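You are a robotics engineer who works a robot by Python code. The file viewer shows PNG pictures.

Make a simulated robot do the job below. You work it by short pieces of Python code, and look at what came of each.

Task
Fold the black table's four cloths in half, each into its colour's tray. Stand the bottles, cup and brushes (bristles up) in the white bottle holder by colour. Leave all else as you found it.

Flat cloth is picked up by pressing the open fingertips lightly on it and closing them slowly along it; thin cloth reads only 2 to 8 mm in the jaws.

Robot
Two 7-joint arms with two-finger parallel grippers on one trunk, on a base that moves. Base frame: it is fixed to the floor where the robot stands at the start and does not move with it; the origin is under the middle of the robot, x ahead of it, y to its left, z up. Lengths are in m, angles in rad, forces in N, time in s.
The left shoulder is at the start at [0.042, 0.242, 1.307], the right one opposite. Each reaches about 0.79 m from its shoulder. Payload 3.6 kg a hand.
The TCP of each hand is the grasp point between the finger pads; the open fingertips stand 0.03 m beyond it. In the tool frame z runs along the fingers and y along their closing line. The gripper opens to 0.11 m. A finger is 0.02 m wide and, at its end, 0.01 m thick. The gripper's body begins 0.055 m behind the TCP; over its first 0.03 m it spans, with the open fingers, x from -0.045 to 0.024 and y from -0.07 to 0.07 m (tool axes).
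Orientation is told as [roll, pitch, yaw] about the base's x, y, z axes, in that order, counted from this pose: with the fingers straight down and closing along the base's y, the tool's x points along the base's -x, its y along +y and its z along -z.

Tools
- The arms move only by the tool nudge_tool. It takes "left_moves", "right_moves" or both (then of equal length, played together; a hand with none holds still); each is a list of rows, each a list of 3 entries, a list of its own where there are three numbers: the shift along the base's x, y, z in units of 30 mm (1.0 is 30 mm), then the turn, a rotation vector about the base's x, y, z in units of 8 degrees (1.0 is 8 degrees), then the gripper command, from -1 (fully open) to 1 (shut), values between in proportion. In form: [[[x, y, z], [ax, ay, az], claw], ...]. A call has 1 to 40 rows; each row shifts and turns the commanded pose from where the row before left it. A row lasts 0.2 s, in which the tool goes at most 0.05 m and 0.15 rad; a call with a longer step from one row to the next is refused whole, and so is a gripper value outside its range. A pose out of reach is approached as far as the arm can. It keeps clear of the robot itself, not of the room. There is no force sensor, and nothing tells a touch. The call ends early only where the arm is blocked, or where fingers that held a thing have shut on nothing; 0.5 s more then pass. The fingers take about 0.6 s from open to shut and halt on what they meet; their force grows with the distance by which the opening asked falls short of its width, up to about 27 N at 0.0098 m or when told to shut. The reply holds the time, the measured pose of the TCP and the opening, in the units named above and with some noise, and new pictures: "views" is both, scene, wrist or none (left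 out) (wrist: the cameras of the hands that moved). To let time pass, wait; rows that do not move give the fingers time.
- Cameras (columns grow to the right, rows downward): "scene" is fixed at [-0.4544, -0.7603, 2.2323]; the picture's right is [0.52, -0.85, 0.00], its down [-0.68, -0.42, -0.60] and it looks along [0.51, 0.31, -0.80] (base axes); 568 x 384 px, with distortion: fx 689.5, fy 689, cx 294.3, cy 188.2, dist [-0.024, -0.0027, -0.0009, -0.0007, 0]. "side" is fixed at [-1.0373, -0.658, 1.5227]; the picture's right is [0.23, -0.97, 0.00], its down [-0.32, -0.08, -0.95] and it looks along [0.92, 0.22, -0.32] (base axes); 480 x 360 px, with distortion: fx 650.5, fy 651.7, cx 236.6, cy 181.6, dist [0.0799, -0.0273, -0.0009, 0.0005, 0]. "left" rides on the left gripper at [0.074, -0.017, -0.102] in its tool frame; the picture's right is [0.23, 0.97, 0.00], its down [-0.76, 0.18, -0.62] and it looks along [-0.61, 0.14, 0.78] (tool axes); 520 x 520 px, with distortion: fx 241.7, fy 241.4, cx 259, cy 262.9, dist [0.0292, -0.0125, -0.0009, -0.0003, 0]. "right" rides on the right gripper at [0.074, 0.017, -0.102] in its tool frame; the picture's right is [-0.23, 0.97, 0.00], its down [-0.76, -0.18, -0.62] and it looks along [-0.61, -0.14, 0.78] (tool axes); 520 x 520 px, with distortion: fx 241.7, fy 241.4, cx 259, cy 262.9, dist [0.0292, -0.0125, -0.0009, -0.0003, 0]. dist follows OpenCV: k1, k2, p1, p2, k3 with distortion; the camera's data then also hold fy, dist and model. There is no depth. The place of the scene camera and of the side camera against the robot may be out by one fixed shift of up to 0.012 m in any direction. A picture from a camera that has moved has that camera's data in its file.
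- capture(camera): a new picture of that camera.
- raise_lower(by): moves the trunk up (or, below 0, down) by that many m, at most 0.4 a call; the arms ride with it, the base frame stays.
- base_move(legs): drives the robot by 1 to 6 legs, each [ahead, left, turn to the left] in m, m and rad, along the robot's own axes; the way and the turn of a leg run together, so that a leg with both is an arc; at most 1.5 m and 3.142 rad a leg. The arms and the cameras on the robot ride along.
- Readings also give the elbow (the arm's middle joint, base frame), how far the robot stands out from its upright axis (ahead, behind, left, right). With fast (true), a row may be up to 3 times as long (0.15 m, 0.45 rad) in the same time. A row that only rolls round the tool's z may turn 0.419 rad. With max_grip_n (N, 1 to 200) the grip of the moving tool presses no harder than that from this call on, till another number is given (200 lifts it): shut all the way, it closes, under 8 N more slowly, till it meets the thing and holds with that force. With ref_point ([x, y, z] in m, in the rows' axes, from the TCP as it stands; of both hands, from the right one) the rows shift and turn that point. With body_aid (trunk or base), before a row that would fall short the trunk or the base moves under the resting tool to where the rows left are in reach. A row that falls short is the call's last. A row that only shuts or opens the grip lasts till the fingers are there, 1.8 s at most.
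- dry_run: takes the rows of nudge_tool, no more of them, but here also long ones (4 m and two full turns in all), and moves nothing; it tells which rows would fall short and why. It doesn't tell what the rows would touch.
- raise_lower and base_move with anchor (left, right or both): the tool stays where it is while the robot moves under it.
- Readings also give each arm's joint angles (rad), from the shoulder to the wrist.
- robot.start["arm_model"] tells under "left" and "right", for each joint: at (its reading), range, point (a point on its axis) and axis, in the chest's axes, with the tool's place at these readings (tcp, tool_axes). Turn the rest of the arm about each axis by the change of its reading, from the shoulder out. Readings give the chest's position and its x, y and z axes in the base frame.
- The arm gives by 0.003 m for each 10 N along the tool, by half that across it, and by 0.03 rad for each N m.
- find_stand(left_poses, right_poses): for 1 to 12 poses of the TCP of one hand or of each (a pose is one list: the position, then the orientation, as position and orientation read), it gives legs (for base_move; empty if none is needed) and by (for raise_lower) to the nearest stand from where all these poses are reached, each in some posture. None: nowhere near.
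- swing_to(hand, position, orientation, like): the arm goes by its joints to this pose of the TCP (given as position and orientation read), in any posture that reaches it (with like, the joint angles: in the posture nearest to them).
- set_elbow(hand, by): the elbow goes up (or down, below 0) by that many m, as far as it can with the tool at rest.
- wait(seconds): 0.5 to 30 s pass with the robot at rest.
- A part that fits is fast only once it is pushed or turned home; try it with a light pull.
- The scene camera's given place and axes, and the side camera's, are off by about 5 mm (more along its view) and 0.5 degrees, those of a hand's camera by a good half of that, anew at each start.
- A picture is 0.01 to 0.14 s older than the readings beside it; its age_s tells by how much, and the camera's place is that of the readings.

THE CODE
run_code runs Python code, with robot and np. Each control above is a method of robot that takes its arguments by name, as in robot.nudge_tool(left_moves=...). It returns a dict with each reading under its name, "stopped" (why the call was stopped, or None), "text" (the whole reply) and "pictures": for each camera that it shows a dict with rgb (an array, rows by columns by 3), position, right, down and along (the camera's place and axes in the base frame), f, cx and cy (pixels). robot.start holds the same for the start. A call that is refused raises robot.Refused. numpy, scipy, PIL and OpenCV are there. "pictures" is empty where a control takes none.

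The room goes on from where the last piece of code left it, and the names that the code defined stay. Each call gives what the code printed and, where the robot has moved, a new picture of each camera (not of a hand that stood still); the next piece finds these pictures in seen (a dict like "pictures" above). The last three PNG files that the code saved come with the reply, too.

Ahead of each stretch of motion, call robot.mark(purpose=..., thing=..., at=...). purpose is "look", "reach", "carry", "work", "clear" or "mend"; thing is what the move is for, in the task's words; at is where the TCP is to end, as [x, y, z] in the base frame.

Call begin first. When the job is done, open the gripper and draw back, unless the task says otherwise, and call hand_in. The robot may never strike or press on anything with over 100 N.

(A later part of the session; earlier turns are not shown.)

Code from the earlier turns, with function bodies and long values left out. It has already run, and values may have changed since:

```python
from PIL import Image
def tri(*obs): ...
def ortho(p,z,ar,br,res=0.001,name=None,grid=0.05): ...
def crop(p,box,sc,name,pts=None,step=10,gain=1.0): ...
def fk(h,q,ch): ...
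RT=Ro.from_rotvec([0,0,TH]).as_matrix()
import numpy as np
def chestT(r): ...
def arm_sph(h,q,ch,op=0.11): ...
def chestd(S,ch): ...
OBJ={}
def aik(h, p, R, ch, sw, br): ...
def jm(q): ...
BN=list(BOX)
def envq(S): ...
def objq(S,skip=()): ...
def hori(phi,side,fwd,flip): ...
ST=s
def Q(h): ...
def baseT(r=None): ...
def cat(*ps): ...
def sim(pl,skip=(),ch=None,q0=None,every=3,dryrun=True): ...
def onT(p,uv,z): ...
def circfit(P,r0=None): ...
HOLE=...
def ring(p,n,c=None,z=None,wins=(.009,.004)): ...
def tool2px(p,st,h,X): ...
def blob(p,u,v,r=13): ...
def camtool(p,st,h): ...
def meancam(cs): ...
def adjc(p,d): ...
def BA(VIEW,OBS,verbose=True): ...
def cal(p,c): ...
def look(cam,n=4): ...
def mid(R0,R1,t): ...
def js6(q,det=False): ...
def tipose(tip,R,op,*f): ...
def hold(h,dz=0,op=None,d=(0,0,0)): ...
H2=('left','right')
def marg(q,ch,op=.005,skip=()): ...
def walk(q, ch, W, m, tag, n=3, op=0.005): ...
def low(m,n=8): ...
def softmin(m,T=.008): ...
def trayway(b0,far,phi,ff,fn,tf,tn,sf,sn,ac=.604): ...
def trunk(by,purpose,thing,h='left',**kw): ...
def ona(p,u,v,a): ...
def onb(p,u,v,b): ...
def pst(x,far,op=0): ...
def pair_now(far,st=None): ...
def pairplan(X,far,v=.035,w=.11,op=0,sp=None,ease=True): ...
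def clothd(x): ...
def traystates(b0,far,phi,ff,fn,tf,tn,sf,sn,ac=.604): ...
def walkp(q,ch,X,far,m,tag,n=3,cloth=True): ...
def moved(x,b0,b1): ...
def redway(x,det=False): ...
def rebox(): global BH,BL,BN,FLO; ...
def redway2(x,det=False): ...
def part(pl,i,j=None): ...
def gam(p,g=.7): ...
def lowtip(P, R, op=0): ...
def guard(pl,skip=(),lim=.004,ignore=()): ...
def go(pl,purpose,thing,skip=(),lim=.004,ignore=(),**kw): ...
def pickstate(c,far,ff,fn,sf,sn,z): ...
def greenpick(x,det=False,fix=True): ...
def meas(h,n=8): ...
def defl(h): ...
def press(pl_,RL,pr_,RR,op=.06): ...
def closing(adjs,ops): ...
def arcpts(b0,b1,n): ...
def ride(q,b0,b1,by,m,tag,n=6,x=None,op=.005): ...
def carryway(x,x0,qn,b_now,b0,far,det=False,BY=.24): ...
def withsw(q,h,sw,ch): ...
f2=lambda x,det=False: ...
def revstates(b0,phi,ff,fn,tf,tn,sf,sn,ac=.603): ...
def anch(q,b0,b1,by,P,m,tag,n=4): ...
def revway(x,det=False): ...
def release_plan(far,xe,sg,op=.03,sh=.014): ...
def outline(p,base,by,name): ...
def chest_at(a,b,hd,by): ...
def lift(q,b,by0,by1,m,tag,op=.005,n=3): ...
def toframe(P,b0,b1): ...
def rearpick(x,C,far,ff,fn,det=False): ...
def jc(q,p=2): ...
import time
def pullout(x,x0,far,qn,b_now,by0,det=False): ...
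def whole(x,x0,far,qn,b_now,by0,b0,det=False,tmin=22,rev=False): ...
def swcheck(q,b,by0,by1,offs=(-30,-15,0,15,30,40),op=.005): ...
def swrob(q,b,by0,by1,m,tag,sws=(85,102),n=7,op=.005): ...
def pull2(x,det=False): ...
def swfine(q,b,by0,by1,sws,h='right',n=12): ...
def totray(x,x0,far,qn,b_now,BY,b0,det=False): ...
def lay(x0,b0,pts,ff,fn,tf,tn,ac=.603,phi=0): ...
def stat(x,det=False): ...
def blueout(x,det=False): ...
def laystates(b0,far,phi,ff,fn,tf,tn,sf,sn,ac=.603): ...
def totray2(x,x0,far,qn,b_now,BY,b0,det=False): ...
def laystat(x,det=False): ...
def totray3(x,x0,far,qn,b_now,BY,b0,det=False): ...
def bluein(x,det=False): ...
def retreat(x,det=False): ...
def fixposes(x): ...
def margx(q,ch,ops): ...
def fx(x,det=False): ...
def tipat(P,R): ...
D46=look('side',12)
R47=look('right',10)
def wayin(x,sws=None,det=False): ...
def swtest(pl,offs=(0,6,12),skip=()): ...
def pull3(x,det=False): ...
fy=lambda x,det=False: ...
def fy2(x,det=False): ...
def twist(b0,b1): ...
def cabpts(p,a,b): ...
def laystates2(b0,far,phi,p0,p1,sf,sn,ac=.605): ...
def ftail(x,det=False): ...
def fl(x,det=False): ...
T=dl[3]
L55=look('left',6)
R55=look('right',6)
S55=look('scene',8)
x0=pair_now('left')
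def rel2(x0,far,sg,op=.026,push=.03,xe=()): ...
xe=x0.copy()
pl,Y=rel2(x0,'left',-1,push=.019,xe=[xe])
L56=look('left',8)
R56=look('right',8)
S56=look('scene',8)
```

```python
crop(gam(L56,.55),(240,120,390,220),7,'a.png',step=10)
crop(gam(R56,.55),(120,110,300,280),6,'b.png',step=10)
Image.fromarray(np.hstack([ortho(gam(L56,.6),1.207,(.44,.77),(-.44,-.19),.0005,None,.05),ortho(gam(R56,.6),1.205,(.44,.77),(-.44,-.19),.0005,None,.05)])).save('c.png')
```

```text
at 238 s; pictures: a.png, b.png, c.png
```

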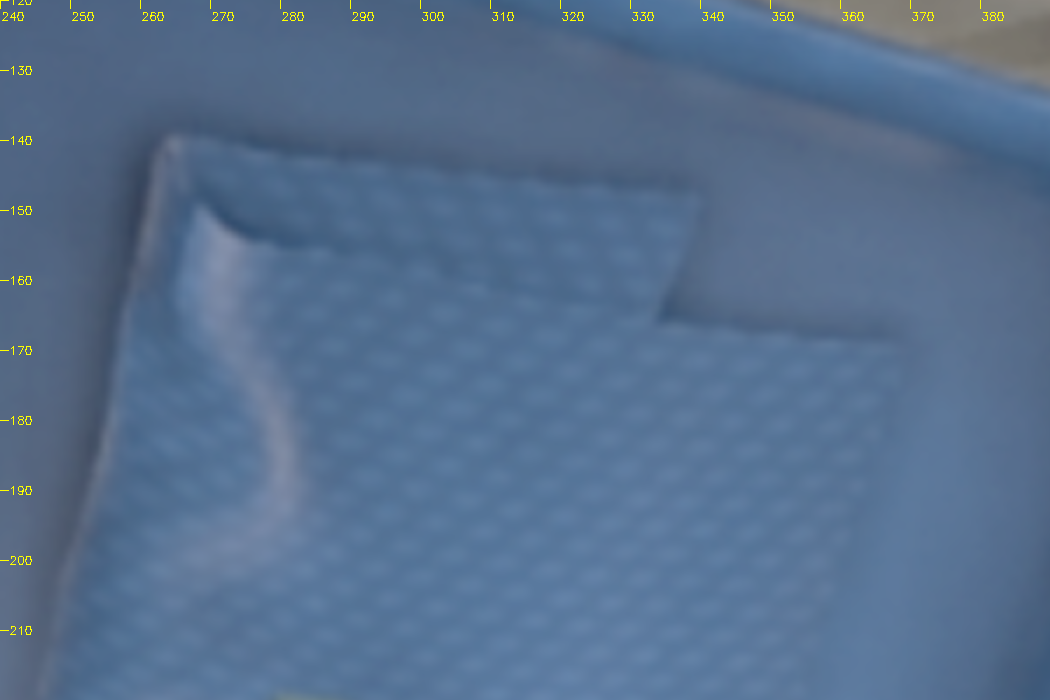

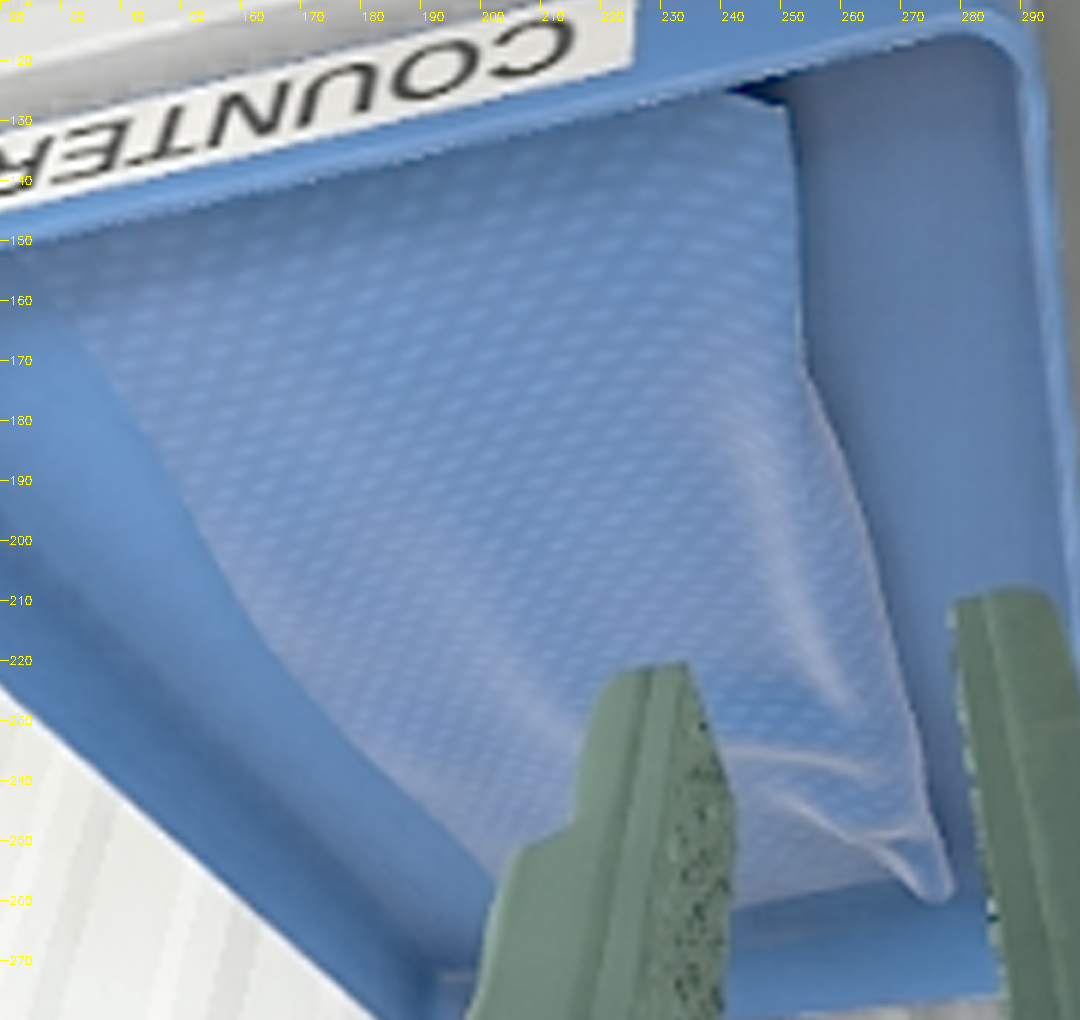

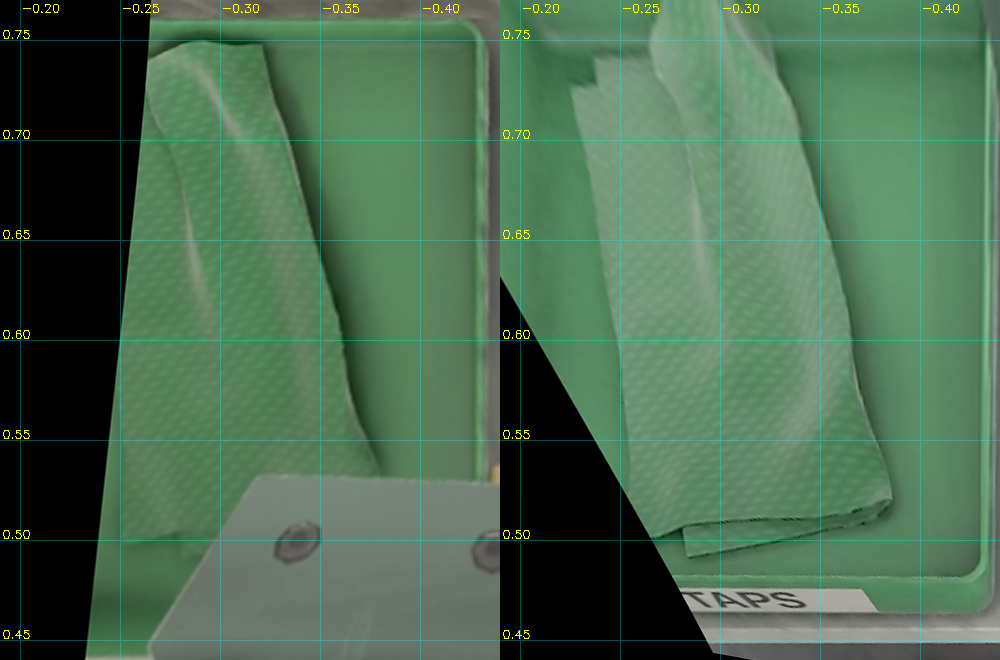

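```python
crop(gam(L56,.5),(325,135,385,185),16,'a.png',step=5)
for up_ in ((369,168.7),(371,169)):
    A=onT(L56,(339.9,147.4),1.207)[0];B=onT(L56,up_,1.207)[0];print(A,B,np.linalg.norm(A-B))
X,e=tri((L56,265,140),(R56,276.5,260));print('crest far',RT.T@X,e)
print(onT(R56,(250.8,128),1.212),onT(R56,(123,152),1.205))
```

```text
[ 0.7354 -0.5864  1.207 ] [ 0.7222 -0.6303  1.207 ] 0.045814959121034164
[ 0.7354 -0.5864  1.207 ] [ 0.7224 -0.6329  1.207 ] 0.04828271351361571
crest far [ 0.7211 -0.5033  1.2169] [0.0041, 0.0041]
[[ 0.485  -0.4944  1.212 ]] [[ 0.4841 -0.6335  1.205 ]]
at 238 s; pictures: a.png
```

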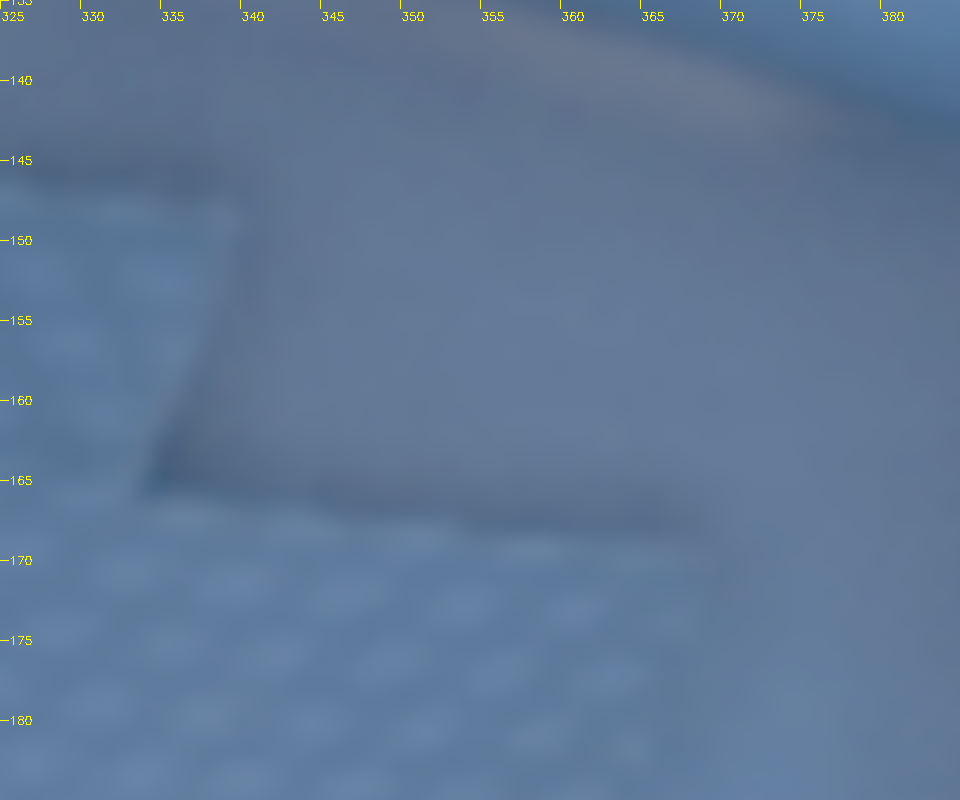

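```python
crop(gam(R47,.7),(0,0,380,230),4,'a.png',step=20)
crop(gam(D46,.8),(180,150,345,280),8,'b.png',step=10)
crop(gam(R55,.7),(230,0,510,120),5,'c.png',step=20)
print(OBJ);print(HOLE)
print(np.round(arm_sph('right',Q('right'),chestT(ST),.026),3).shape)
p,R=fk('right',Q('right'),chestT(ST))[:2];S=arm_sph('right',Q('right'),chestT(ST),.04)
print(np.round(np.c_[np.arange(len(S)),(S[:,:3]-p)@R,S[:,3]],3)[8:])
```

```text
{'Rb': (0.642, -0.316, 0.02, np.float64(0.8164376977649601), np.float64(0.9214376977649601)), 'Rb#t': (0.642, -0.316, 0.011, np.float64(0.8164376977649601), np.float64(0.9564376977649601)), 'Gb': (0.656, -0.408, 0.02, np.float64(0.8164376977649601), np.float64(0.9214376977649601)), 'Gb#t': (0.656, -0.408, 0.011, np.float64(0.8164376977649601), np.float64(0.9564376977649601)), 'Yb': (0.688, -0.577, 0.02, np.float64(0.8164376977649601), np.float64(0.9214376977649601)), 'Yb#t': (0.688, -0.577, 0.011, np.float64(0.8164376977649601), np.float64(0.9564376977649601)), 'Bb': (0.363, -0.646, 0.02, np.float64(0.8164376977649601), np.float64(0.9214376977649601)), 'Bb#t': (0.363, -0.646, 0.011, np.float64(0.8164376977649601), np.float64(0.9564376977649601)), 'bb': (0.355, -0.295, 0.018, np.float64(0.8164376977649601), np.float64(0.8484376977649601)), 'bb#t': (0.355, -0.295, 0.007, np.float64(0.8164376977649601), np.float64(0.9234376977649601)), 'gb': (0.355, -0.403, 0.018, np.float64(0.8164376977649601), np.float64(0.8484376977649601)), 'gb#t': (0.355, -0.403, 0.007, np.float64(0.8164376977649601), np.float64(0.9234376977649601)), 'rb': (0.235, -0.6285, 0.018, np.float64(0.8164376977649601), np.float64(0.8484376977649601)), 'rb#t': (0.235, -0.6285, 0.007, np.float64(0.8164376977649601), np.float64(0.9234376977649601)), 'yb': (0.713, -0.494, 0.018, np.float64(0.8164376977649601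), np.float64(0.8484376977649601)), 'yb#t': (0.713, -0.494, 0.007, np.float64(0.8164376977649601), np.float64(0.9234376977649601)), 'cup': (0.266, -0.3835, 0.022, np.float64(0.8164376977649601), np.float64(0.8814376977649601))}
{'R': (np.float64(0.5196736561719125), np.float64(-0.3325901702706104)), 'Y': (np.float64(0.5202472554269953), np.float64(-0.40770325554863557)), 'G': (np.float64(0.5207766472160108), np.float64(-0.4829617739952128)), 'B': (np.float64(0.5213540727897348), np.float64(-0.558215302710843)), 'P': (np.float64(0.4869894371523713), np.float64(-0.6339649687458453)), 'r': (np.float64(0.4446011893258965), np.float64(-0.3330460517162834)), 'y': (np.float64(0.4451562970971088), np.float64(-0.4081794402992689)), 'g': (np.float64(0.44565671319120165), np.float64(-0.48340730043214486)), 'b': (np.float64(0.44623178456614154), np.float64(-0.5587419160806758))}
(57, 4)
[[ 8.     0.065 -0.071 -0.208  0.038]
 [ 9.     0.033 -0.035 -0.199  0.038]
 [10.     0.     0.    -0.19   0.053]
 [11.    -0.004 -0.026  0.024  0.007]
 [12.     0.004 -0.026  0.024  0.007]
 [13.    -0.004 -0.026  0.012  0.007]
 [14.     0.004 -0.026  0.012  0.007]
 [15.    -0.004 -0.026 -0.     0.009]
 [16.     0.004 -0.026 -0.     0.009]
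 [17.    -0.004 -0.026 -0.015  0.009]
 [18.     0.004 -0.026 -0.015  0.009]
 [19.    -0.004 -0.026 -0.03   0.009]
 [20.     0.004 -0.026 -0.03   0.009]
 [21.    -0.004 -0.026 -0.045  0.009]
 [22.     0.004 -0.026 -0.045  0.009]
 [23.     0.    -0.026 -0.062  0.012]
 [24.    -0.004  0.026  0.024  0.007]
 [25.     0.004  0.026  0.024  0.007]
 [26.    -0.004  0.026  0.012  0.007]
 [27.     0.004  0.026  0.012  0.007]
 [28.    -0.004  0.026  0.     0.009]
 [29.     0.004  0.026  0.     0.009]
 [30.    -0.004  0.026 -0.015  0.009]
 [31.     0.004  0.026 -0.015  0.009]
 [32.    -0.004  0.026 -0.03   0.009]
 [33.     0.004  0.026 -0.03   0.009]
 [34.    -0.004  0.026 -0.045  0.009]
 [35.     0.004  0.026 -0.045  0.009]
 [36.     0.     0.026 -0.062  0.012]
 [37.    -0.029 -0.045 -0.07   0.018]
 [38.     0.008 -0.045 -0.07   0.018]
 [39.    -0.029 -0.045 -0.095  0.018]
 [40.     0.008 -0.045 -0.095  0.018]
 [41.    -0.029 -0.015 -0.07   0.018]
 [42.     0.008 -0.015 -0.07   0.018]
 [43.    -0.029 -0.015 -0.095  0.018]
 [44.     0.008 -0.015 -0.095  0.018]
 [45.    -0.029  0.015 -0.07   0.018]
 [46.     0.008  0.015 -0.07   0.018]
 [47.    -0.029  0.015 -0.095  0.018]
 [48.     0.008  0.015 -0.095  0.018]
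 [49.    -0.029  0.045 -0.07   0.018]
 [50.     0.008  0.045 -0.07   0.018]
 [51.    -0.029  0.045 -0.095  0.018]
 [52.     0.008  0.045 -0.095  0.018]
 [53.     0.    -0.    -0.125  0.037]
 [54.     0.    -0.    -0.15   0.038]
 [55.     0.083  0.019 -0.113  0.023]
 [56.     0.06   0.012 -0.135  0.012]]
at 238 s; pictures: a.png, b.png, c.png
```

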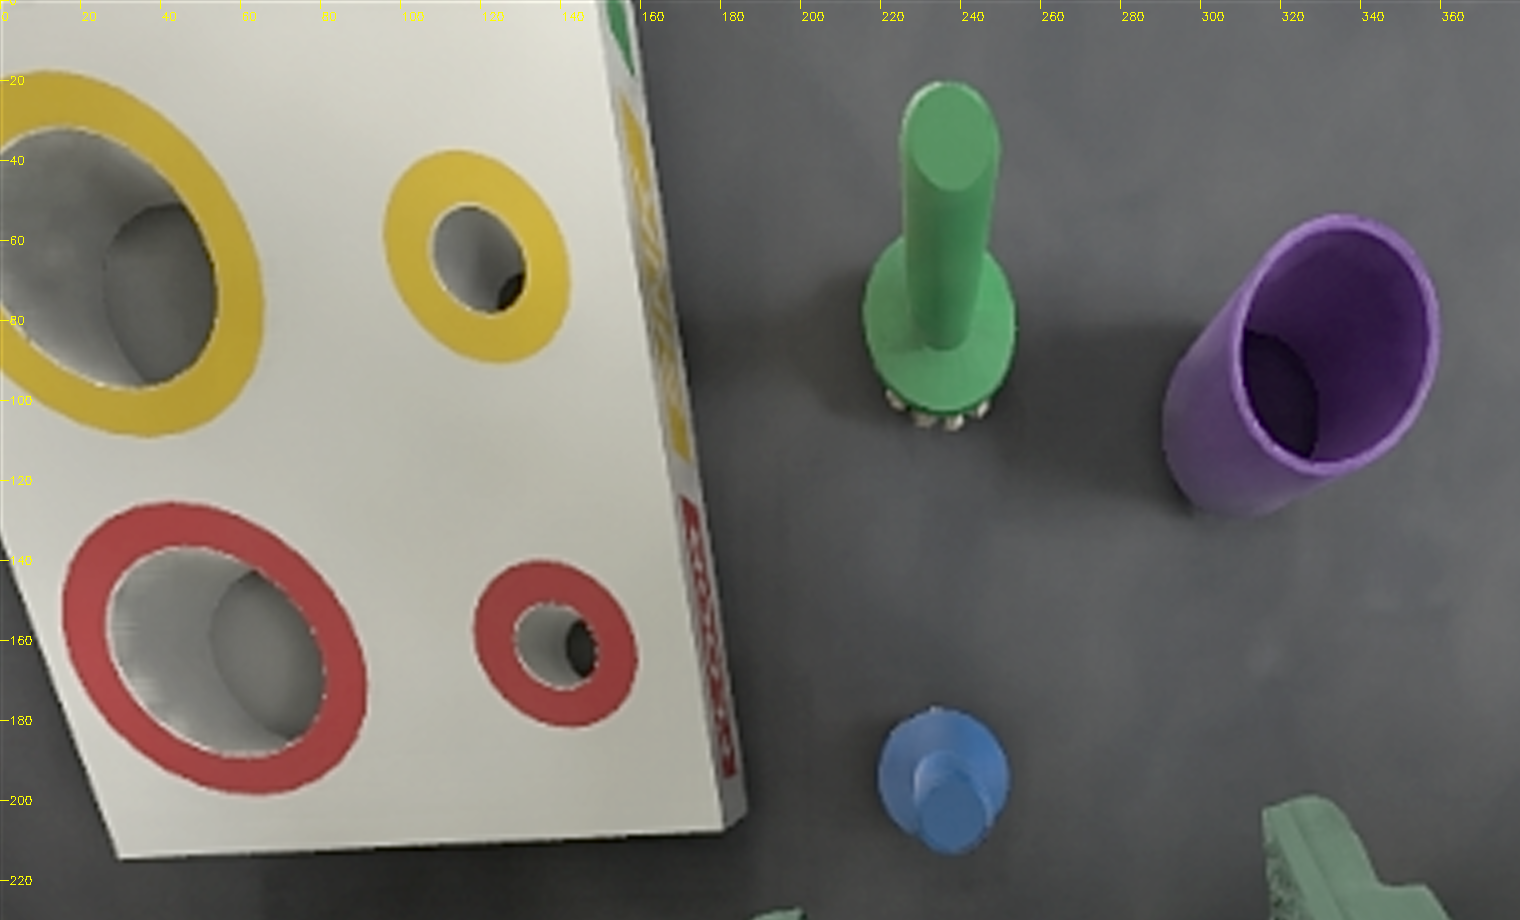

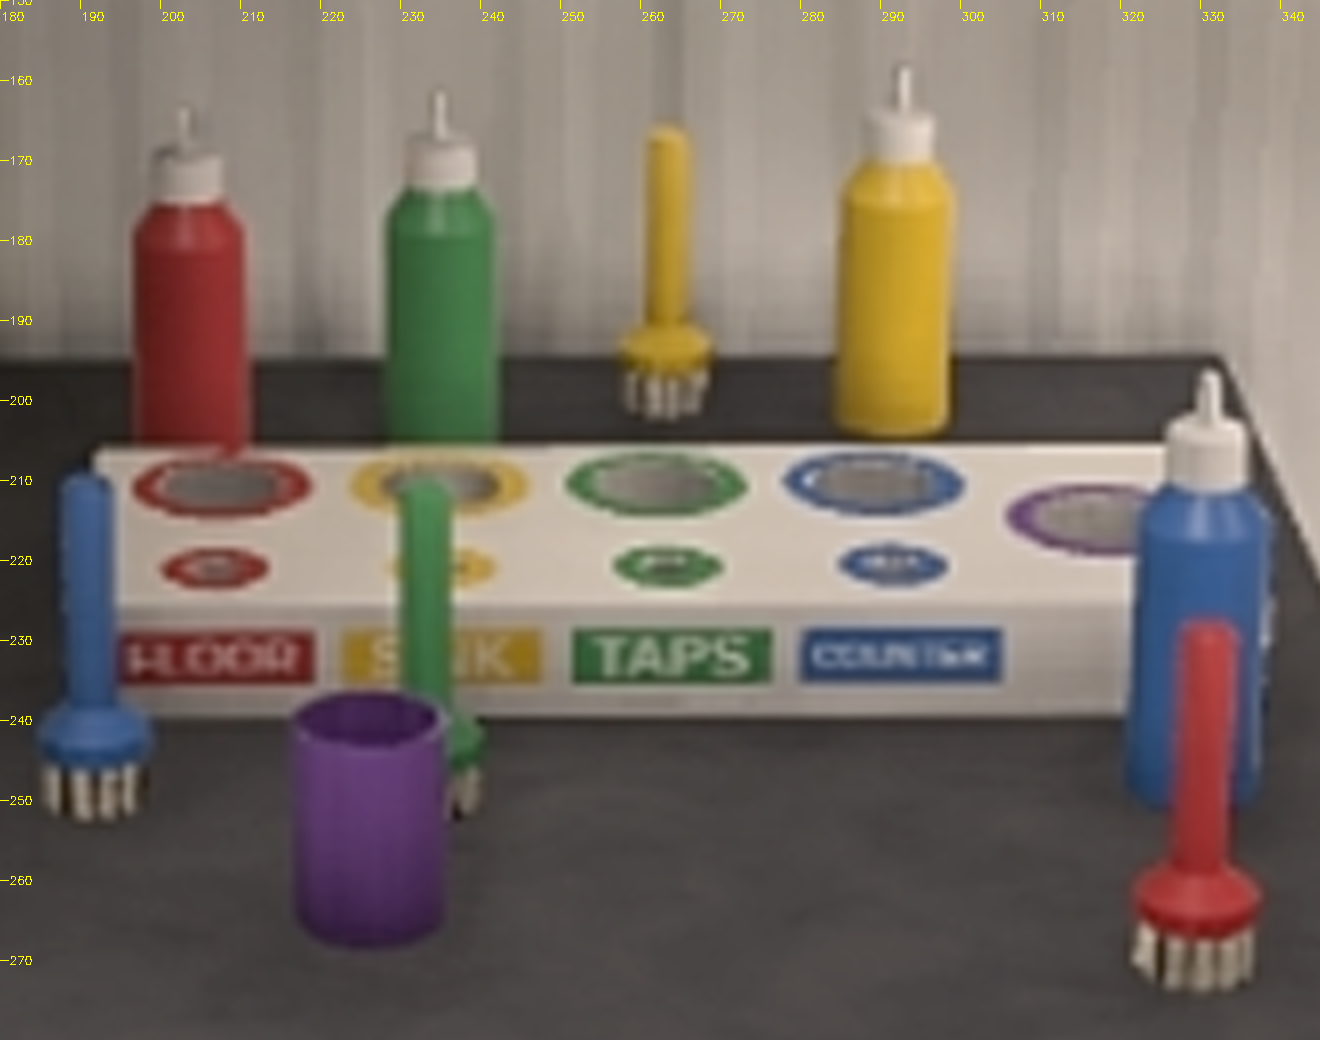

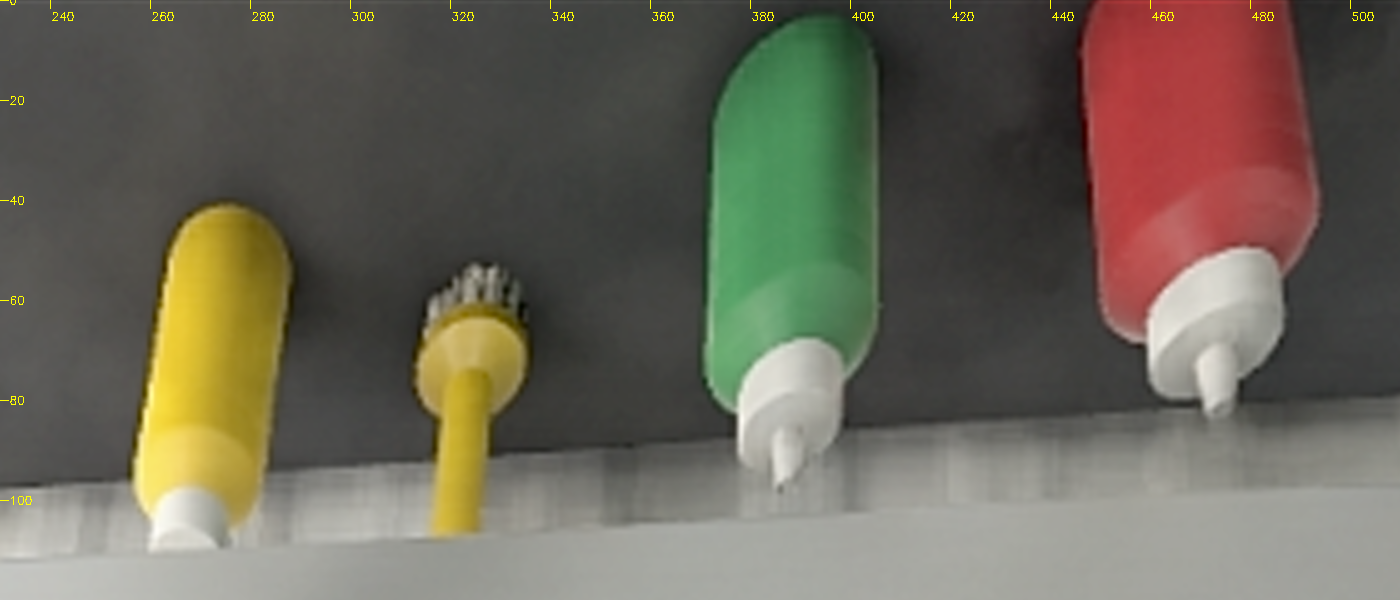

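```python
im1=ortho(gam(R47,.7),.857,(.41,.56),(-.45,-.29),.0002,None,.01)
Image.fromarray(im1).save('a.png')
im2=ortho(gam(R47,.7),.9235,(.335,.375),(-.425,-.275),.0002,None,.01);im3=ortho(gam(R47,.7),.8815,(.235,.30),(-.44,-.29),.0002,None,.01);im4=ortho(gam(R47,.7),.8405,(.33,.38),(-.425,-.275),.0002,None,.01)
w=min(i.shape[1] for i in (im2,im3,im4));Image.fromarray(np.vstack([im2[:,:w],im3[:,:w],im4[:,:w]])).save('b.png')
print(RT.T@R47['position'])
for k in 'RYry':
    try:print(k,ring(R47,k))
    except Exception as e:print(k,e)
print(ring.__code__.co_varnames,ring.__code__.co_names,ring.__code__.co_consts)
# heights from the side camera
for nm,a,uv in (('rb bottom',.235,(330,271.5)),('rb disc bottom',.235,(329.7,263.8)),('rb disc top',.235,(329.7,260.8)),('rb top',.235,(331,228.8)),('Yb bottom',.688,(291.5,202.5)),('Yb shoulder',.688,(292,174.5)),('Yb cap bottom',.688,(292.5,169)),('Yb cap top',.688,(292.7,164.5)),('Yb tip',.688,(293,158)),('cup rim',.266,(226,239.8)),('cup bottom',.266,(226.5,265))):
    print(nm,np.round(ona(D46,uv[0],uv[1],a),4))
```

```text
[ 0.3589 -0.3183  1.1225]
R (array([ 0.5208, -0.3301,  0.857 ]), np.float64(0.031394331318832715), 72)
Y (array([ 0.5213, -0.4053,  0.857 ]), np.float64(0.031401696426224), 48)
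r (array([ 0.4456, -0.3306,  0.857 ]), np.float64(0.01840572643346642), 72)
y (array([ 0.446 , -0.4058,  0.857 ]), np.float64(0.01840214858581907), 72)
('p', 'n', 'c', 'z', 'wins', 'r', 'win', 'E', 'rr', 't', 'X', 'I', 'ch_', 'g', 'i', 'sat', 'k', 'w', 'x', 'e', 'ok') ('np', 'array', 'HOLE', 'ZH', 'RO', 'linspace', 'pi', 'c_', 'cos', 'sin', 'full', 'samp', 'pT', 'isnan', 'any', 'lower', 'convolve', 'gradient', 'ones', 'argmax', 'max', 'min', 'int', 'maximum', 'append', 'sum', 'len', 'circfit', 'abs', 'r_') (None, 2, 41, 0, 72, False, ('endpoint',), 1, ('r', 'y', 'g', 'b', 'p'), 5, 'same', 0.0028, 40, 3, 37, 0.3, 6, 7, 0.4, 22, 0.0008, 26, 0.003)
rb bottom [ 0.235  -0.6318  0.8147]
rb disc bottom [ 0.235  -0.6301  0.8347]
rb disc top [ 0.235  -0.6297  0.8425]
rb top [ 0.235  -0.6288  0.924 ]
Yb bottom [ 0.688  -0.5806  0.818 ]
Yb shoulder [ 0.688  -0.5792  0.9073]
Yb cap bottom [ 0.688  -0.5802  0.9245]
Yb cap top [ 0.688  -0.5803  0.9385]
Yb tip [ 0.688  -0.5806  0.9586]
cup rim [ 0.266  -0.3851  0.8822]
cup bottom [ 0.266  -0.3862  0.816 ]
at 238 s; pictures: a.png, b.png
```

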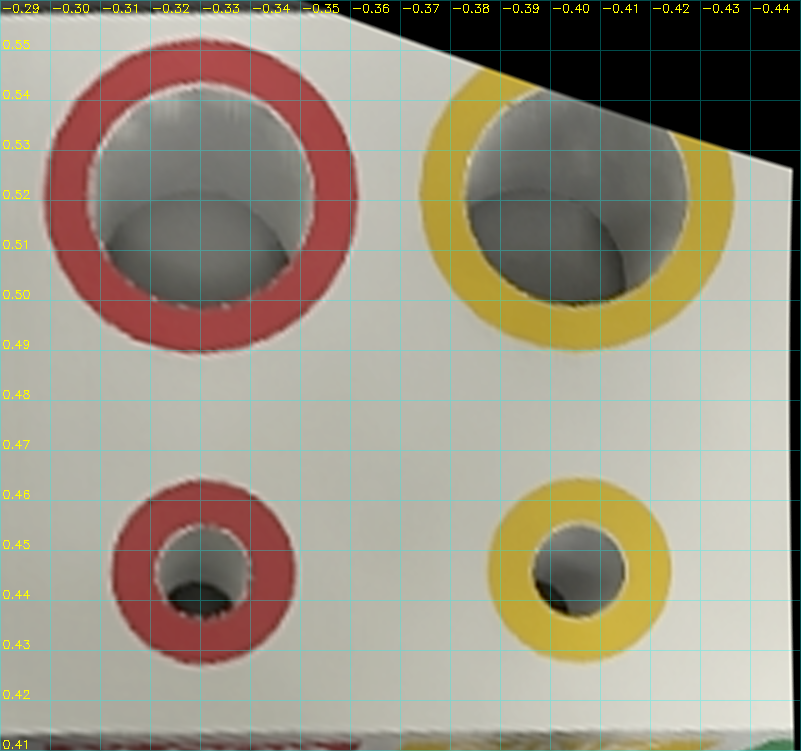

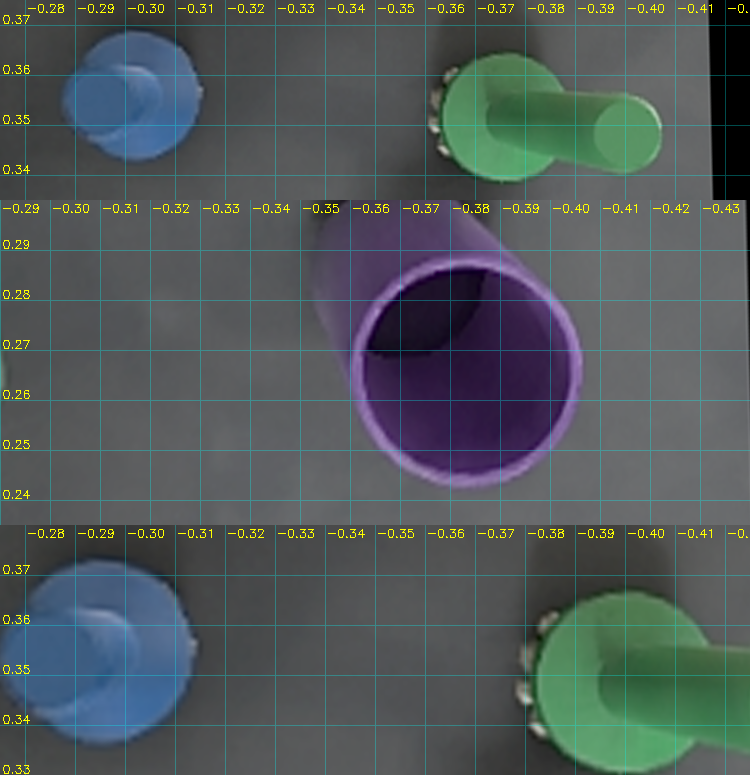

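```python
ZTb=.8165;ZHF=.8227
OBJ0=dict(OBJ)
HP={'R':(.5205,-.331),'Y':(.521,-.4062),'G':(.5215,-.4815),'B':(.522,-.5567),'P':(.4877,-.6325),'r':(.4453,-.3315),'y':(.4458,-.4067),'g':(.4463,-.482),'b':(.4468,-.5572)}
START={'Rb':(.642,-.317),'Gb':(.657,-.409),'Yb':(.688,-.58),'Bb':(.363,-.647),'cup':(.2655,-.3835),'bb':(.3545,-.2935),'gb':(.349,-.402),'rb':(.235,-.629),'yb':(.713,-.495)}
GOAL={'Rb':'R','Gb':'G','Yb':'Y','Bb':'B','cup':'P','bb':'b','gb':'g','rb':'r','yb':'y'}
def stage(done=(),held=()):
    OBJ.clear()
    for n in START:
        if n in held: continue
        d_=n in done;a,b=HP[GOAL[n]] if d_ else START[n];z=ZHF if d_ else ZTb
        if n=='cup':OBJ[n]=(a,b,.023,z,z+.066)
        elif n[0].isupper():OBJ[n]=(a,b,.02,z,z+.1);OBJ[n+'#c']=(a,b,.013,z,z+.122);OBJ[n+'#t']=(a,b,.005,z,z+.142)
        elif d_:OBJ[n]=(a,b,.018,z+.076,z+.108);OBJ[n+'#t']=(a,b,.008,z,z+.08)
        else:OBJ[n]=(a,b,.018,z,z+.03);OBJ[n+'#t']=(a,b,.008,z,z+.108)
stage()
print(objq(np.array([[.642,-.317,1.0,0],[.235,-.629,.95,0]])).min(1))
iH=None
def m1(h,q,ch,op,skip=()):
    S=arm_sph(h,q,ch,op);D=envq(S).copy();D[11:37,BN.index('holder')]+=.02;D[11:37,BN.index('table')]+=.02
    return {'arm':D[:11].min()-.005,'hand':D[11:].min()+.003,'obj':objq(S,skip).min()+.008,'jm':jm(q)*.15,'str':.12*(q[3]-.4),'sing':.1*(abs(q[5])-.1),'ch':chestd(S[3:],ch).min()}
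def gp(P,az,pit,g=0.):
    R=hori(az,0,pit,1);return np.array(P,float)-g*R[:,2],R
# task: hand, [(grasp point list, op)], pitch options, g, done, thing
order=['Rb','Gb','Yb','Bb','cup','gb','bb','yb','rb']
def tasks():
    T={}
    for i,n in enumerate(order):
        dn=order[:i];s=START[n];e=HP[GOAL[n]]
        if n=='cup':T[n]=('right',[([(*s,ZTb+.054),(*s,ZTb+.105)],.07),([(*e,ZHF+.054),(*e,ZHF+.10)],.055)],(20,35,50),.018,dn,n)
        elif n[0].isupper():T[n]=('right',[([(*s,ZTb+.072),(*s,ZTb+.125)],.07),([(*e,ZHF+.072),(*e,ZHF+.118)],.05)],(40,50,60),.008,dn,n)
        else:
            for h in H2:
                T[n+'P'+h[0]]=(h,[([(*s,ZTb+.088),(*s,ZTb+.14)],.045)],(15,35,55),.012,dn,n)
                T[n+'I'+h[0]]=(h,[([(*e,ZHF+.09),(*e,ZHF+.135)],.046)],(60,),.015,dn,n)
    return T
TK=tasks()
def besttask(k,ch,sws=(45,65,85),det=False):
    h,groups,pits,g,dn,n=TK[k];stage(dn,(n,));best=(-1,)
    azs=(-20,0,20,40,60) if h=='right' else (-80,-60,-40,-20,0)
    for pit in pits:
        tot=[]
        for pts,op in groups:
            bg=(-1,)
            for az in azs:
                for sw in sws:
                    v=(1,)
                    for P in pts:
                        p,R=gp(P,az,pit,g);q=aik(h,p,R,ch,np.radians(sw),-1)
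                        if q is None:v=(-1,'ik');break
                        m=m1(h,q,ch,op);kk=min(m,key=m.get);v=min(v,(round(float(m[kk]),3),kk))
                        if v[0]<bg[0]:break
                    if v[0]>bg[0]:bg=(v[0],v[1],az,sw)
            tot.append(bg)
        w=min(t[0] for t in tot)
        if w>best[0]:best=(w,pit,tot)
    return best
t0=time.time();c2=chest_at(.0,-.3,-10,-.03)
for k in TK:print(k,besttask(k,c2))
print(time.time()-t0);stage()
```

```text
[0.0415 0.0255]
Rb (0.03, 50, [(0.03, 'obj', 20, 65), (0.041, 'jm', -20, 65)])
Gb (0.041, 50, [(0.044, 'str', 20, 65), (0.041, 'hand', -20, 45)])
Yb (0.023, 60, [(0.024, 'hand', 0, 45), (0.023, 'obj', 0, 45)])
Bb (-0.025, 40, [(-0.025, 'arm', -20, 85), (0.023, 'obj', 0, 45)])
cup (0.017, 35, [(0.017, 'arm', 60, 85), (0.029, 'hand', -20, 45)])
gbPl (0.064, 15, [(0.064, 'obj', -20, 65)])
gbIl (0.042, 60, [(0.042, 'obj', -20, 65)])
gbPr (0.065, 15, [(0.065, 'jm', 60, 65)])
gbIr (0.048, 60, [(0.048, 'arm', 0, 85)])
bbPl (0.052, 15, [(0.052, 'jm', 0, 85)])
bbIl (0.022, 60, [(0.022, 'jm', -20, 85)])
bbPr (0.07, 15, [(0.07, 'hand', 20, 85)])
bbIr (0.022, 60, [(0.022, 'obj', -20, 45)])
ybPl (-1,)
ybIl (0.031, 60, [(0.031, 'obj', -40, 45)])
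ybPr (-0.01, 55, [(-0.01, 'str', 0, 45)])
ybIr (0.029, 60, [(0.029, 'obj', 0, 45)])
rbPl (0.035, 55, [(0.035, 'jm', -80, 85)])
rbIl (0.031, 60, [(0.031, 'obj', -40, 45)])
rbPr (-0.026, 55, [(-0.026, 'arm', -20, 45)])
rbIr (0.029, 60, [(0.029, 'obj', 0, 45)])
0.8618063926696777
at 238 s; pictures: none, as the robot has not moved
```

```python
import itertools
keys=['Rb','Gb','Yb','Bb','cup','gbPl','gbIr','bbPl','bbIr','ybPl','ybPr','ybIr','ybIl','rbPl','rbPr','rbIr','rbIl']
RES={};t0=time.time()
for ab,bb,hd,by in itertools.product((.02,-.06),(-.18,-.26,-.34),(-30,-15,0,15),(-.07,0,.08)):
    c2=chest_at(ab,bb,hd,by);RES[(ab,bb,hd,by)]={k:besttask(k,c2)[0] for k in keys}
stage();print(time.time()-t0);print(' '*26+' '.join('%5s'%k for k in keys))
def sc(r): return sum(min(max(v,-.03),.03) for v in (r['Rb'],r['Gb'],r['Yb'],r['Bb'],r['cup'],r['gbPl'],r['gbIr'],r['bbPl'],r['bbIr'],max(min(r['ybPl'],r['ybIr']),min(r['ybPr'],r['ybIl'])),max(min(r['rbPl'],r['rbIr']),min(r['rbPr'],r['rbIl']))))
for s in sorted(RES,key=lambda s:-sc(RES[s]))[:24]:print('%-26s'%str(s)+' '.join('%5d'%max(-99,1000*RES[s][k]) for k in keys))
```

```text
58.692598819732666
                             Rb    Gb    Yb    Bb   cup  gbPl  gbIr  bbPl  bbIr  ybPl  ybPr  ybIr  ybIl  rbPl  rbPr  rbIr  rbIl
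(0.02, -0.34, 15, 0.08)      30    40    23    31    29    46    52    71    30   -99    20    29    31   -51    37    29    29
(0.02, -0.26, 15, 0.08)      32    33    23    31    29    25    52    66    30   -99    20    29    16   -99    50    29    31
(0.02, -0.34, 0, 0)          32    41    23    18    25    66    52    60    28   -99    20    29    31    16   -20    29    31
(0.02, -0.18, -15, -0.07)    32    41    23    24    15    51    42    64    30   -99    20    29    31   -20    14    29    31
(-0.06, -0.26, 15, 0)        32    38    23    15    28    28    52    68    28   -99    20    29    20   -99     7    29    31
(-0.06, -0.34, 15, 0)        31    41    23    23    28    55    52    79    28   -99    16    29    31   -16    -1    29    31
(0.02, -0.34, 15, 0)         32    41    23    14    12    51    42    70    30   -99    20    29    31   -29     5    29    31
(0.02, -0.26, 15, 0)         32    41    23     8    12    33    32    64    28   -99    20    29    31   -95     8    29    31
(0.02, -0.26, -15, -0.07)    32    41    23     0     8    57    41    34    22   -99    20    29    31    21   -21    29    31
(-0.06, -0.34, 15, -0.07)    32    41    23     2     6    47    42    76    27   -99    20    29    31    -1   -40    29    31
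(-0.06, -0.34, 0, -0.07)     30    41    23   -22    17    67    44    71    22   -99     3    29    31    35   -40    29    31
(0.02, -0.18, 0, 0)          32    41    23     4    14    32    48    64    28   -99    20    29    31   -99   -18    29    31
(0.02, -0.26, 0, 0)          32    41    23     7    20    52    46    70    28   -99    20    29    31   -38   -43    29    31
(-0.06, -0.18, 0, -0.07)     32    26     4     6    20    30    50    68    28   -99     9    29    31   -99     0    29    31
(0.02, -0.34, 0, -0.07)      32    41    23    -4    -2    57    31    42    22   -99    20    29    31     2   -38    29    31
(0.02, -0.18, -30, -0.07)    13    17   -99    25    25    57    52    34    31     9   -99    29    31    21    40    29    31
(0.02, -0.18, 15, 0.08)      32    35    23    31    29    -5    52    44    30   -99    20    29   -99   -99    67    29    12
(0.02, -0.18, 0, -0.07)      32    41    23     1    -4    32    30    63    28   -99    20    21    31   -81   -10    28    31
(0.02, -0.34, -15, -0.07)    29    41    23   -22     8    43    42     8    22    20    18    29    31    30   -34    28    27
(0.02, -0.18, -15, 0)        32    23   -99    21    29    48    52    70    30   -99   -99    29    31   -45    26    29    31
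(-0.06, -0.26, 0, -0.07)     32    41    23   -31     9    50    47    75    22   -99    16    29    31    -6   -40    29    31
(0.02, -0.26, 0, -0.07)      32    41    23    -4   -15    48    22    63    15   -99    20    28    31   -21   -51    29    31
(-0.06, -0.18, 15, 0)        32    33    18    23    23     1    52    55    28   -99    20    29   -99   -99   -35    29    18
(0.02, -0.18, 0, 0.08)       31    23   -99    20    29    25    52    65    30   -99   -99    29    10   -99    -5    29    31
at 238 s; pictures: none, as the robot has not moved
```

```python
keys2=['Rb','Gb','Yb','Bb','cup','gbIr','bbIr','ybPr','rbPr','gbPl','bbPl','ybIl','rbIl']
print(' '*30+' '.join('%5s'%k for k in keys2))
for s in ((.02,-.33,15,.08),(.02,-.33,15,.04),(.02,-.31,20,.05),(.02,-.36,22,.06),(.02,-.3,10,.06)):
    c2=chest_at(*s)
    for sw in (30,45,60,75,90):
        print('%-26s%3d '%(str(s),sw)+' '.join('%5d'%max(-99,1000*besttask(k,c2,(sw,))[0]) for k in keys2))
c2=chest_at(.02,-.33,15,.06)
for k in keys2:print(k,besttask(k,c2,(45,60)))
stage()
```

```text
Rb    Gb    Yb    Bb   cup  gbIr  bbIr  ybPr  rbPr  gbPl  bbPl  ybIl  rbIl
(0.02, -0.33, 15, 0.08)    30    32    41    23   -42     9    42    22    20   -67     3    51    20    26
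(0.02, -0.33, 15, 0.08)    45    32    39    23   -10     9    42    26    20   -72    18    64    25    26
(0.02, -0.33, 15, 0.08)    60    32    34    23    23    27    52    28    16   -15    25    68    28    28
(0.02, -0.33, 15, 0.08)    75    30    32    23    27    29    52    28    -4    19    39    71    29    29
(0.02, -0.33, 15, 0.08)    90    21    11     4    30    29    52    30   -24    63    41    71    31    29
(0.02, -0.33, 15, 0.04)    30    32    41    23   -53     9    42    17    20   -73     6    57    20    26
(0.02, -0.33, 15, 0.04)    45    32    41    23   -21     9    42    25    20   -73     6    64    26    26
(0.02, -0.33, 15, 0.04)    60    32    41    23    20    21    52    28    20   -16    29    69    31    28
(0.02, -0.33, 15, 0.04)    75    31    32    23    24    29    52    28     5    10    43    71    31    31
(0.02, -0.33, 15, 0.04)    90    22    16     6    29    29    52    30   -25    27    45    71    31    31
(0.02, -0.31, 20, 0.05)    30    32    41    23   -24     9    42    17    20   -53   -15    36     4    26
(0.02, -0.31, 20, 0.05)    45    32    41    23    -5     9    42    26    20   -50     6    64    15    26
(0.02, -0.31, 20, 0.05)    60    32    39    23    23    29    50    28    20   -13     6    64    26    26
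(0.02, -0.31, 20, 0.05)    75    31    32    23    23    29    50    30    -7    30    28    68    31    31
(0.02, -0.31, 20, 0.05)    90     6     2    -5    30    29    50    30   -34    39    36    68    31    31
(0.02, -0.36, 22, 0.06)    30    32    41    23   -21     9    42    22    20   -78     3    51    14    26
(0.02, -0.36, 22, 0.06)    45    32    41    23     5     9    52    28    20   -30    19    64    25    26
(0.02, -0.36, 22, 0.06)    60    32    36    23    24    29    52    28    16     3    26    68    26    28
(0.02, -0.36, 22, 0.06)    75    31    26    15    24    29    52    30   -12    27    39    71    31    29
(0.02, -0.36, 22, 0.06)    90     3    -6    -9    30    29    52    30   -35    63    41    71    30    29
(0.02, -0.3, 10, 0.06)     30    32    32    23   -27     9    44    22    20   -54     3    52    20    26
(0.02, -0.3, 10, 0.06)     45    32    41    23   -35     9    41    17    20   -69     6    64    26    26
(0.02, -0.3, 10, 0.06)     60    32    39    23    -7     9    47    26    20   -54    20    68    31    31
(0.02, -0.3, 10, 0.06)     75    32    29    23    23    29    52    28     8     3    39    71    31    31
(0.02, -0.3, 10, 0.06)     90    31    22    15    23    29    52    30   -13    32    41    71    31    31
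Rb (0.032, 50, [(0.032, 'obj', 0, 45), (0.041, 'hand', -20, 45)])
Gb (0.041, 50, [(0.046, 'obj', 20, 45), (0.041, 'hand', -20, 45)])
Yb (0.023, 40, [(0.023, 'arm', -20, 45), (0.023, 'obj', 0, 45)])
Bb (0.021, 40, [(0.021, 'arm', -20, 60), (0.023, 'obj', 0, 45)])
cup (0.028, 35, [(0.028, 'arm', 60, 60), (0.029, 'hand', -20, 45)])
gbIr (0.052, 60, [(0.052, 'obj', 0, 60)])
bbIr (0.028, 60, [(0.028, 'obj', 0, 60)])
ybPr (0.02, 55, [(0.02, 'hand', -20, 45)])
rbPr (-0.016, 15, [(-0.016, 'arm', -20, 60)])
gbPl (0.025, 35, [(0.025, 'ch', -40, 60)])
bbPl (0.068, 15, [(0.068, 'hand', -40, 60)])
ybIl (0.031, 60, [(0.031, 'obj', -40, 60)])
rbIl (0.028, 60, [(0.028, 'obj', -20, 60)])
at 238 s; pictures: none, as the robot has not moved
```

```python
stage();b_now=baseT();qn={h:Q(h) for h in H2};BYn=chestT(ST)[0][2]-1.309
bH=np.array([.02,-.335,15.])
for b in arcpts(np.array(b_now),bH,8):
    c2=chest_at(*b,BYn);txt=str(np.round(b,3))
    for h in H2:
        S=arm_sph(h,qn[h],c2,.03);D=envq(S);i,j=np.unravel_index(D.argmin(),D.shape);txt+=' | %s %s %s/%d %.3f'%(h[0],np.round(fk(h,qn[h],c2)[0],3),BN[j],i,D.min())
    print(txt)
def one(h,pts,op,g,done,held,c2,azs,pits,sws):
    stage(done,held);o=[]
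    for pit in pits:
        for az in azs:
            for sw in sws:
                v=(1,)
                for P in pts:
                    p,R=gp(P,az,pit,g);q=aik(h,p,R,c2,np.radians(sw),-1)
                    if q is None:v=(-1,'ik');break
                    m=m1(h,q,c2,op);kk=min(m,key=m.get);v=min(v,(round(float(m[kk]),3),kk))
                o.append(v+(pit,az,sw))
    stage();return sorted(o,reverse=True)[:3]
def ins(n):e=HP[GOAL[n]];return [(*e,ZHF+(.09 if n[0].islower() else .072)),(*e,ZHF+.13)]
def pk(n,z=.088):s=START[n];return [(*s,ZTb+z),(*s,ZTb+z+.05)]
for s in ((.02,-.335,15,.06),(.02,-.35,8,.06)):
    c2=chest_at(*s);print(s)
    print('Gb pick after Y',one('right',pk('Gb',.072),.06,.008,['Rb','Yb'],['Gb'],c2,range(0,71,10),(40,50,60),(45,60,75)))
    print('B with g',one('right',ins('Bb'),.05,.008,['Rb','Yb','Gb','gb','yb'],['Bb'],c2,range(-10,41,5),(40,50,60),(45,60,75)))
    print('y by left, bb there',one('left',ins('yb'),.046,.015,['Rb','Yb','Gb','Bb','cup'],['yb','gb'],c2,range(-40,21,10),(60,),(45,60,75,90)))
    print('g by left',one('left',ins('gb'),.046,.015,['Rb','Yb','Gb','Bb','cup','yb'],['gb'],c2,range(-50,21,10),(60,),(45,60,75,90)))
    print('b by left',one('left',ins('bb'),.046,.015,['Rb','Yb','Gb','Bb','cup','yb','gb'],['bb'],c2,range(-50,21,10),(60,),(45,60,75,90)))
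    print('gb pick right',one('right',pk('gb'),.045,.012,['Rb','Yb','Gb','Bb','cup'],['yb','gb'],c2,range(-20,71,10),(35,55),(45,60,75,90)))
```

```text
[  0.015  -0.322 -29.74 ] | l [ 0.661 -0.417  1.374] back/55 0.033 | r [ 0.477 -0.437  1.372] trgreen/25 0.105
[  0.015  -0.324 -23.349] | l [ 0.668 -0.347  1.374] back/55 0.031 | r [ 0.487 -0.386  1.372] tfgreen/25 0.107
[  0.016  -0.326 -16.957] | l [ 0.666 -0.276  1.374] back/55 0.036 | r [ 0.491 -0.336  1.372] tfgreen/25 0.107
[  0.016  -0.328 -10.566] | l [ 0.657 -0.205  1.374] back/55 0.050 | r [ 0.49  -0.284  1.372] tfgreen/25 0.107
[ 0.017 -0.33  -4.174] | l [ 0.64  -0.137  1.374] back/55 0.072 | r [ 0.482 -0.234  1.372] tfgreen/25 0.105
[ 0.018 -0.332  2.217] | l [ 0.616 -0.07   1.374] back/55 0.102 | r [ 0.47  -0.184  1.372] tfyellow/25 0.105
[ 0.019 -0.333  8.609] | l [ 0.584 -0.007  1.374] tlyellow/11 0.115 | r [ 0.452 -0.137  1.372] tfyellow/25 0.107
[ 0.02  -0.335 15.   ] | l [0.545 0.052 1.374] tlyellow/11 0.107 | r [ 0.428 -0.091  1.372] tfyellow/12 0.109
(0.02, -0.335, 15, 0.06)
Gb pick after Y [(0.033, 'arm', 50, 60, 45), (0.031, 'obj', 60, 50, 45), (0.031, 'obj', 50, 50, 45)]
B with g [(0.023, 'obj', 50, 15, 75), (0.023, 'obj', 50, 15, 60), (0.023, 'obj', 50, 15, 45)]
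y by left, bb there [(0.028, 'ch', 60, -10, 90), (0.023, 'obj', 60, -40, 90), (0.023, 'obj', 60, -40, 75)]
g by left [(0.014, 'ch', 60, -30, 90), (0.011, 'obj', 60, -40, 90), (0.011, 'obj', 60, -40, 75)]
b by left [(-0.021, 'ch', 60, -50, 90), (-0.03, 'ch', 60, -50, 75), (-0.035, 'ch', 60, -40, 90)]
gb pick right [(0.048, 'jm', 55, 50, 90), (0.048, 'jm', 55, 50, 75), (0.045, 'jm', 55, 40, 90)]
(0.02, -0.35, 8, 0.06)
Gb pick after Y [(0.024, 'obj', 40, 10, 45), (0.024, 'obj', 40, 0, 45), (0.022, 'arm', 40, 10, 60)]
B with g [(0.023, 'obj', 50, 15, 75), (0.023, 'obj', 50, 15, 60), (0.023, 'obj', 50, 15, 45)]
y by left, bb there [(0.038, 'ch', 60, 0, 90), (0.036, 'obj', 60, -10, 90), (0.036, 'obj', 60, -10, 75)]
g by left [(0.023, 'obj', 60, -20, 90), (0.017, 'obj', 60, -30, 90), (0.017, 'obj', 60, -30, 75)]
b by left [(0.01, 'obj', 60, -40, 90), (0.002, 'obj', 60, -50, 90), (0.002, 'obj', 60, -50, 75)]
gb pick right [(0.057, 'jm', 55, 50, 90), (0.057, 'jm', 35, 70, 90), (0.054, 'jm', 55, 40, 90)]
at 238 s; pictures: none, as the robot has not moved
```

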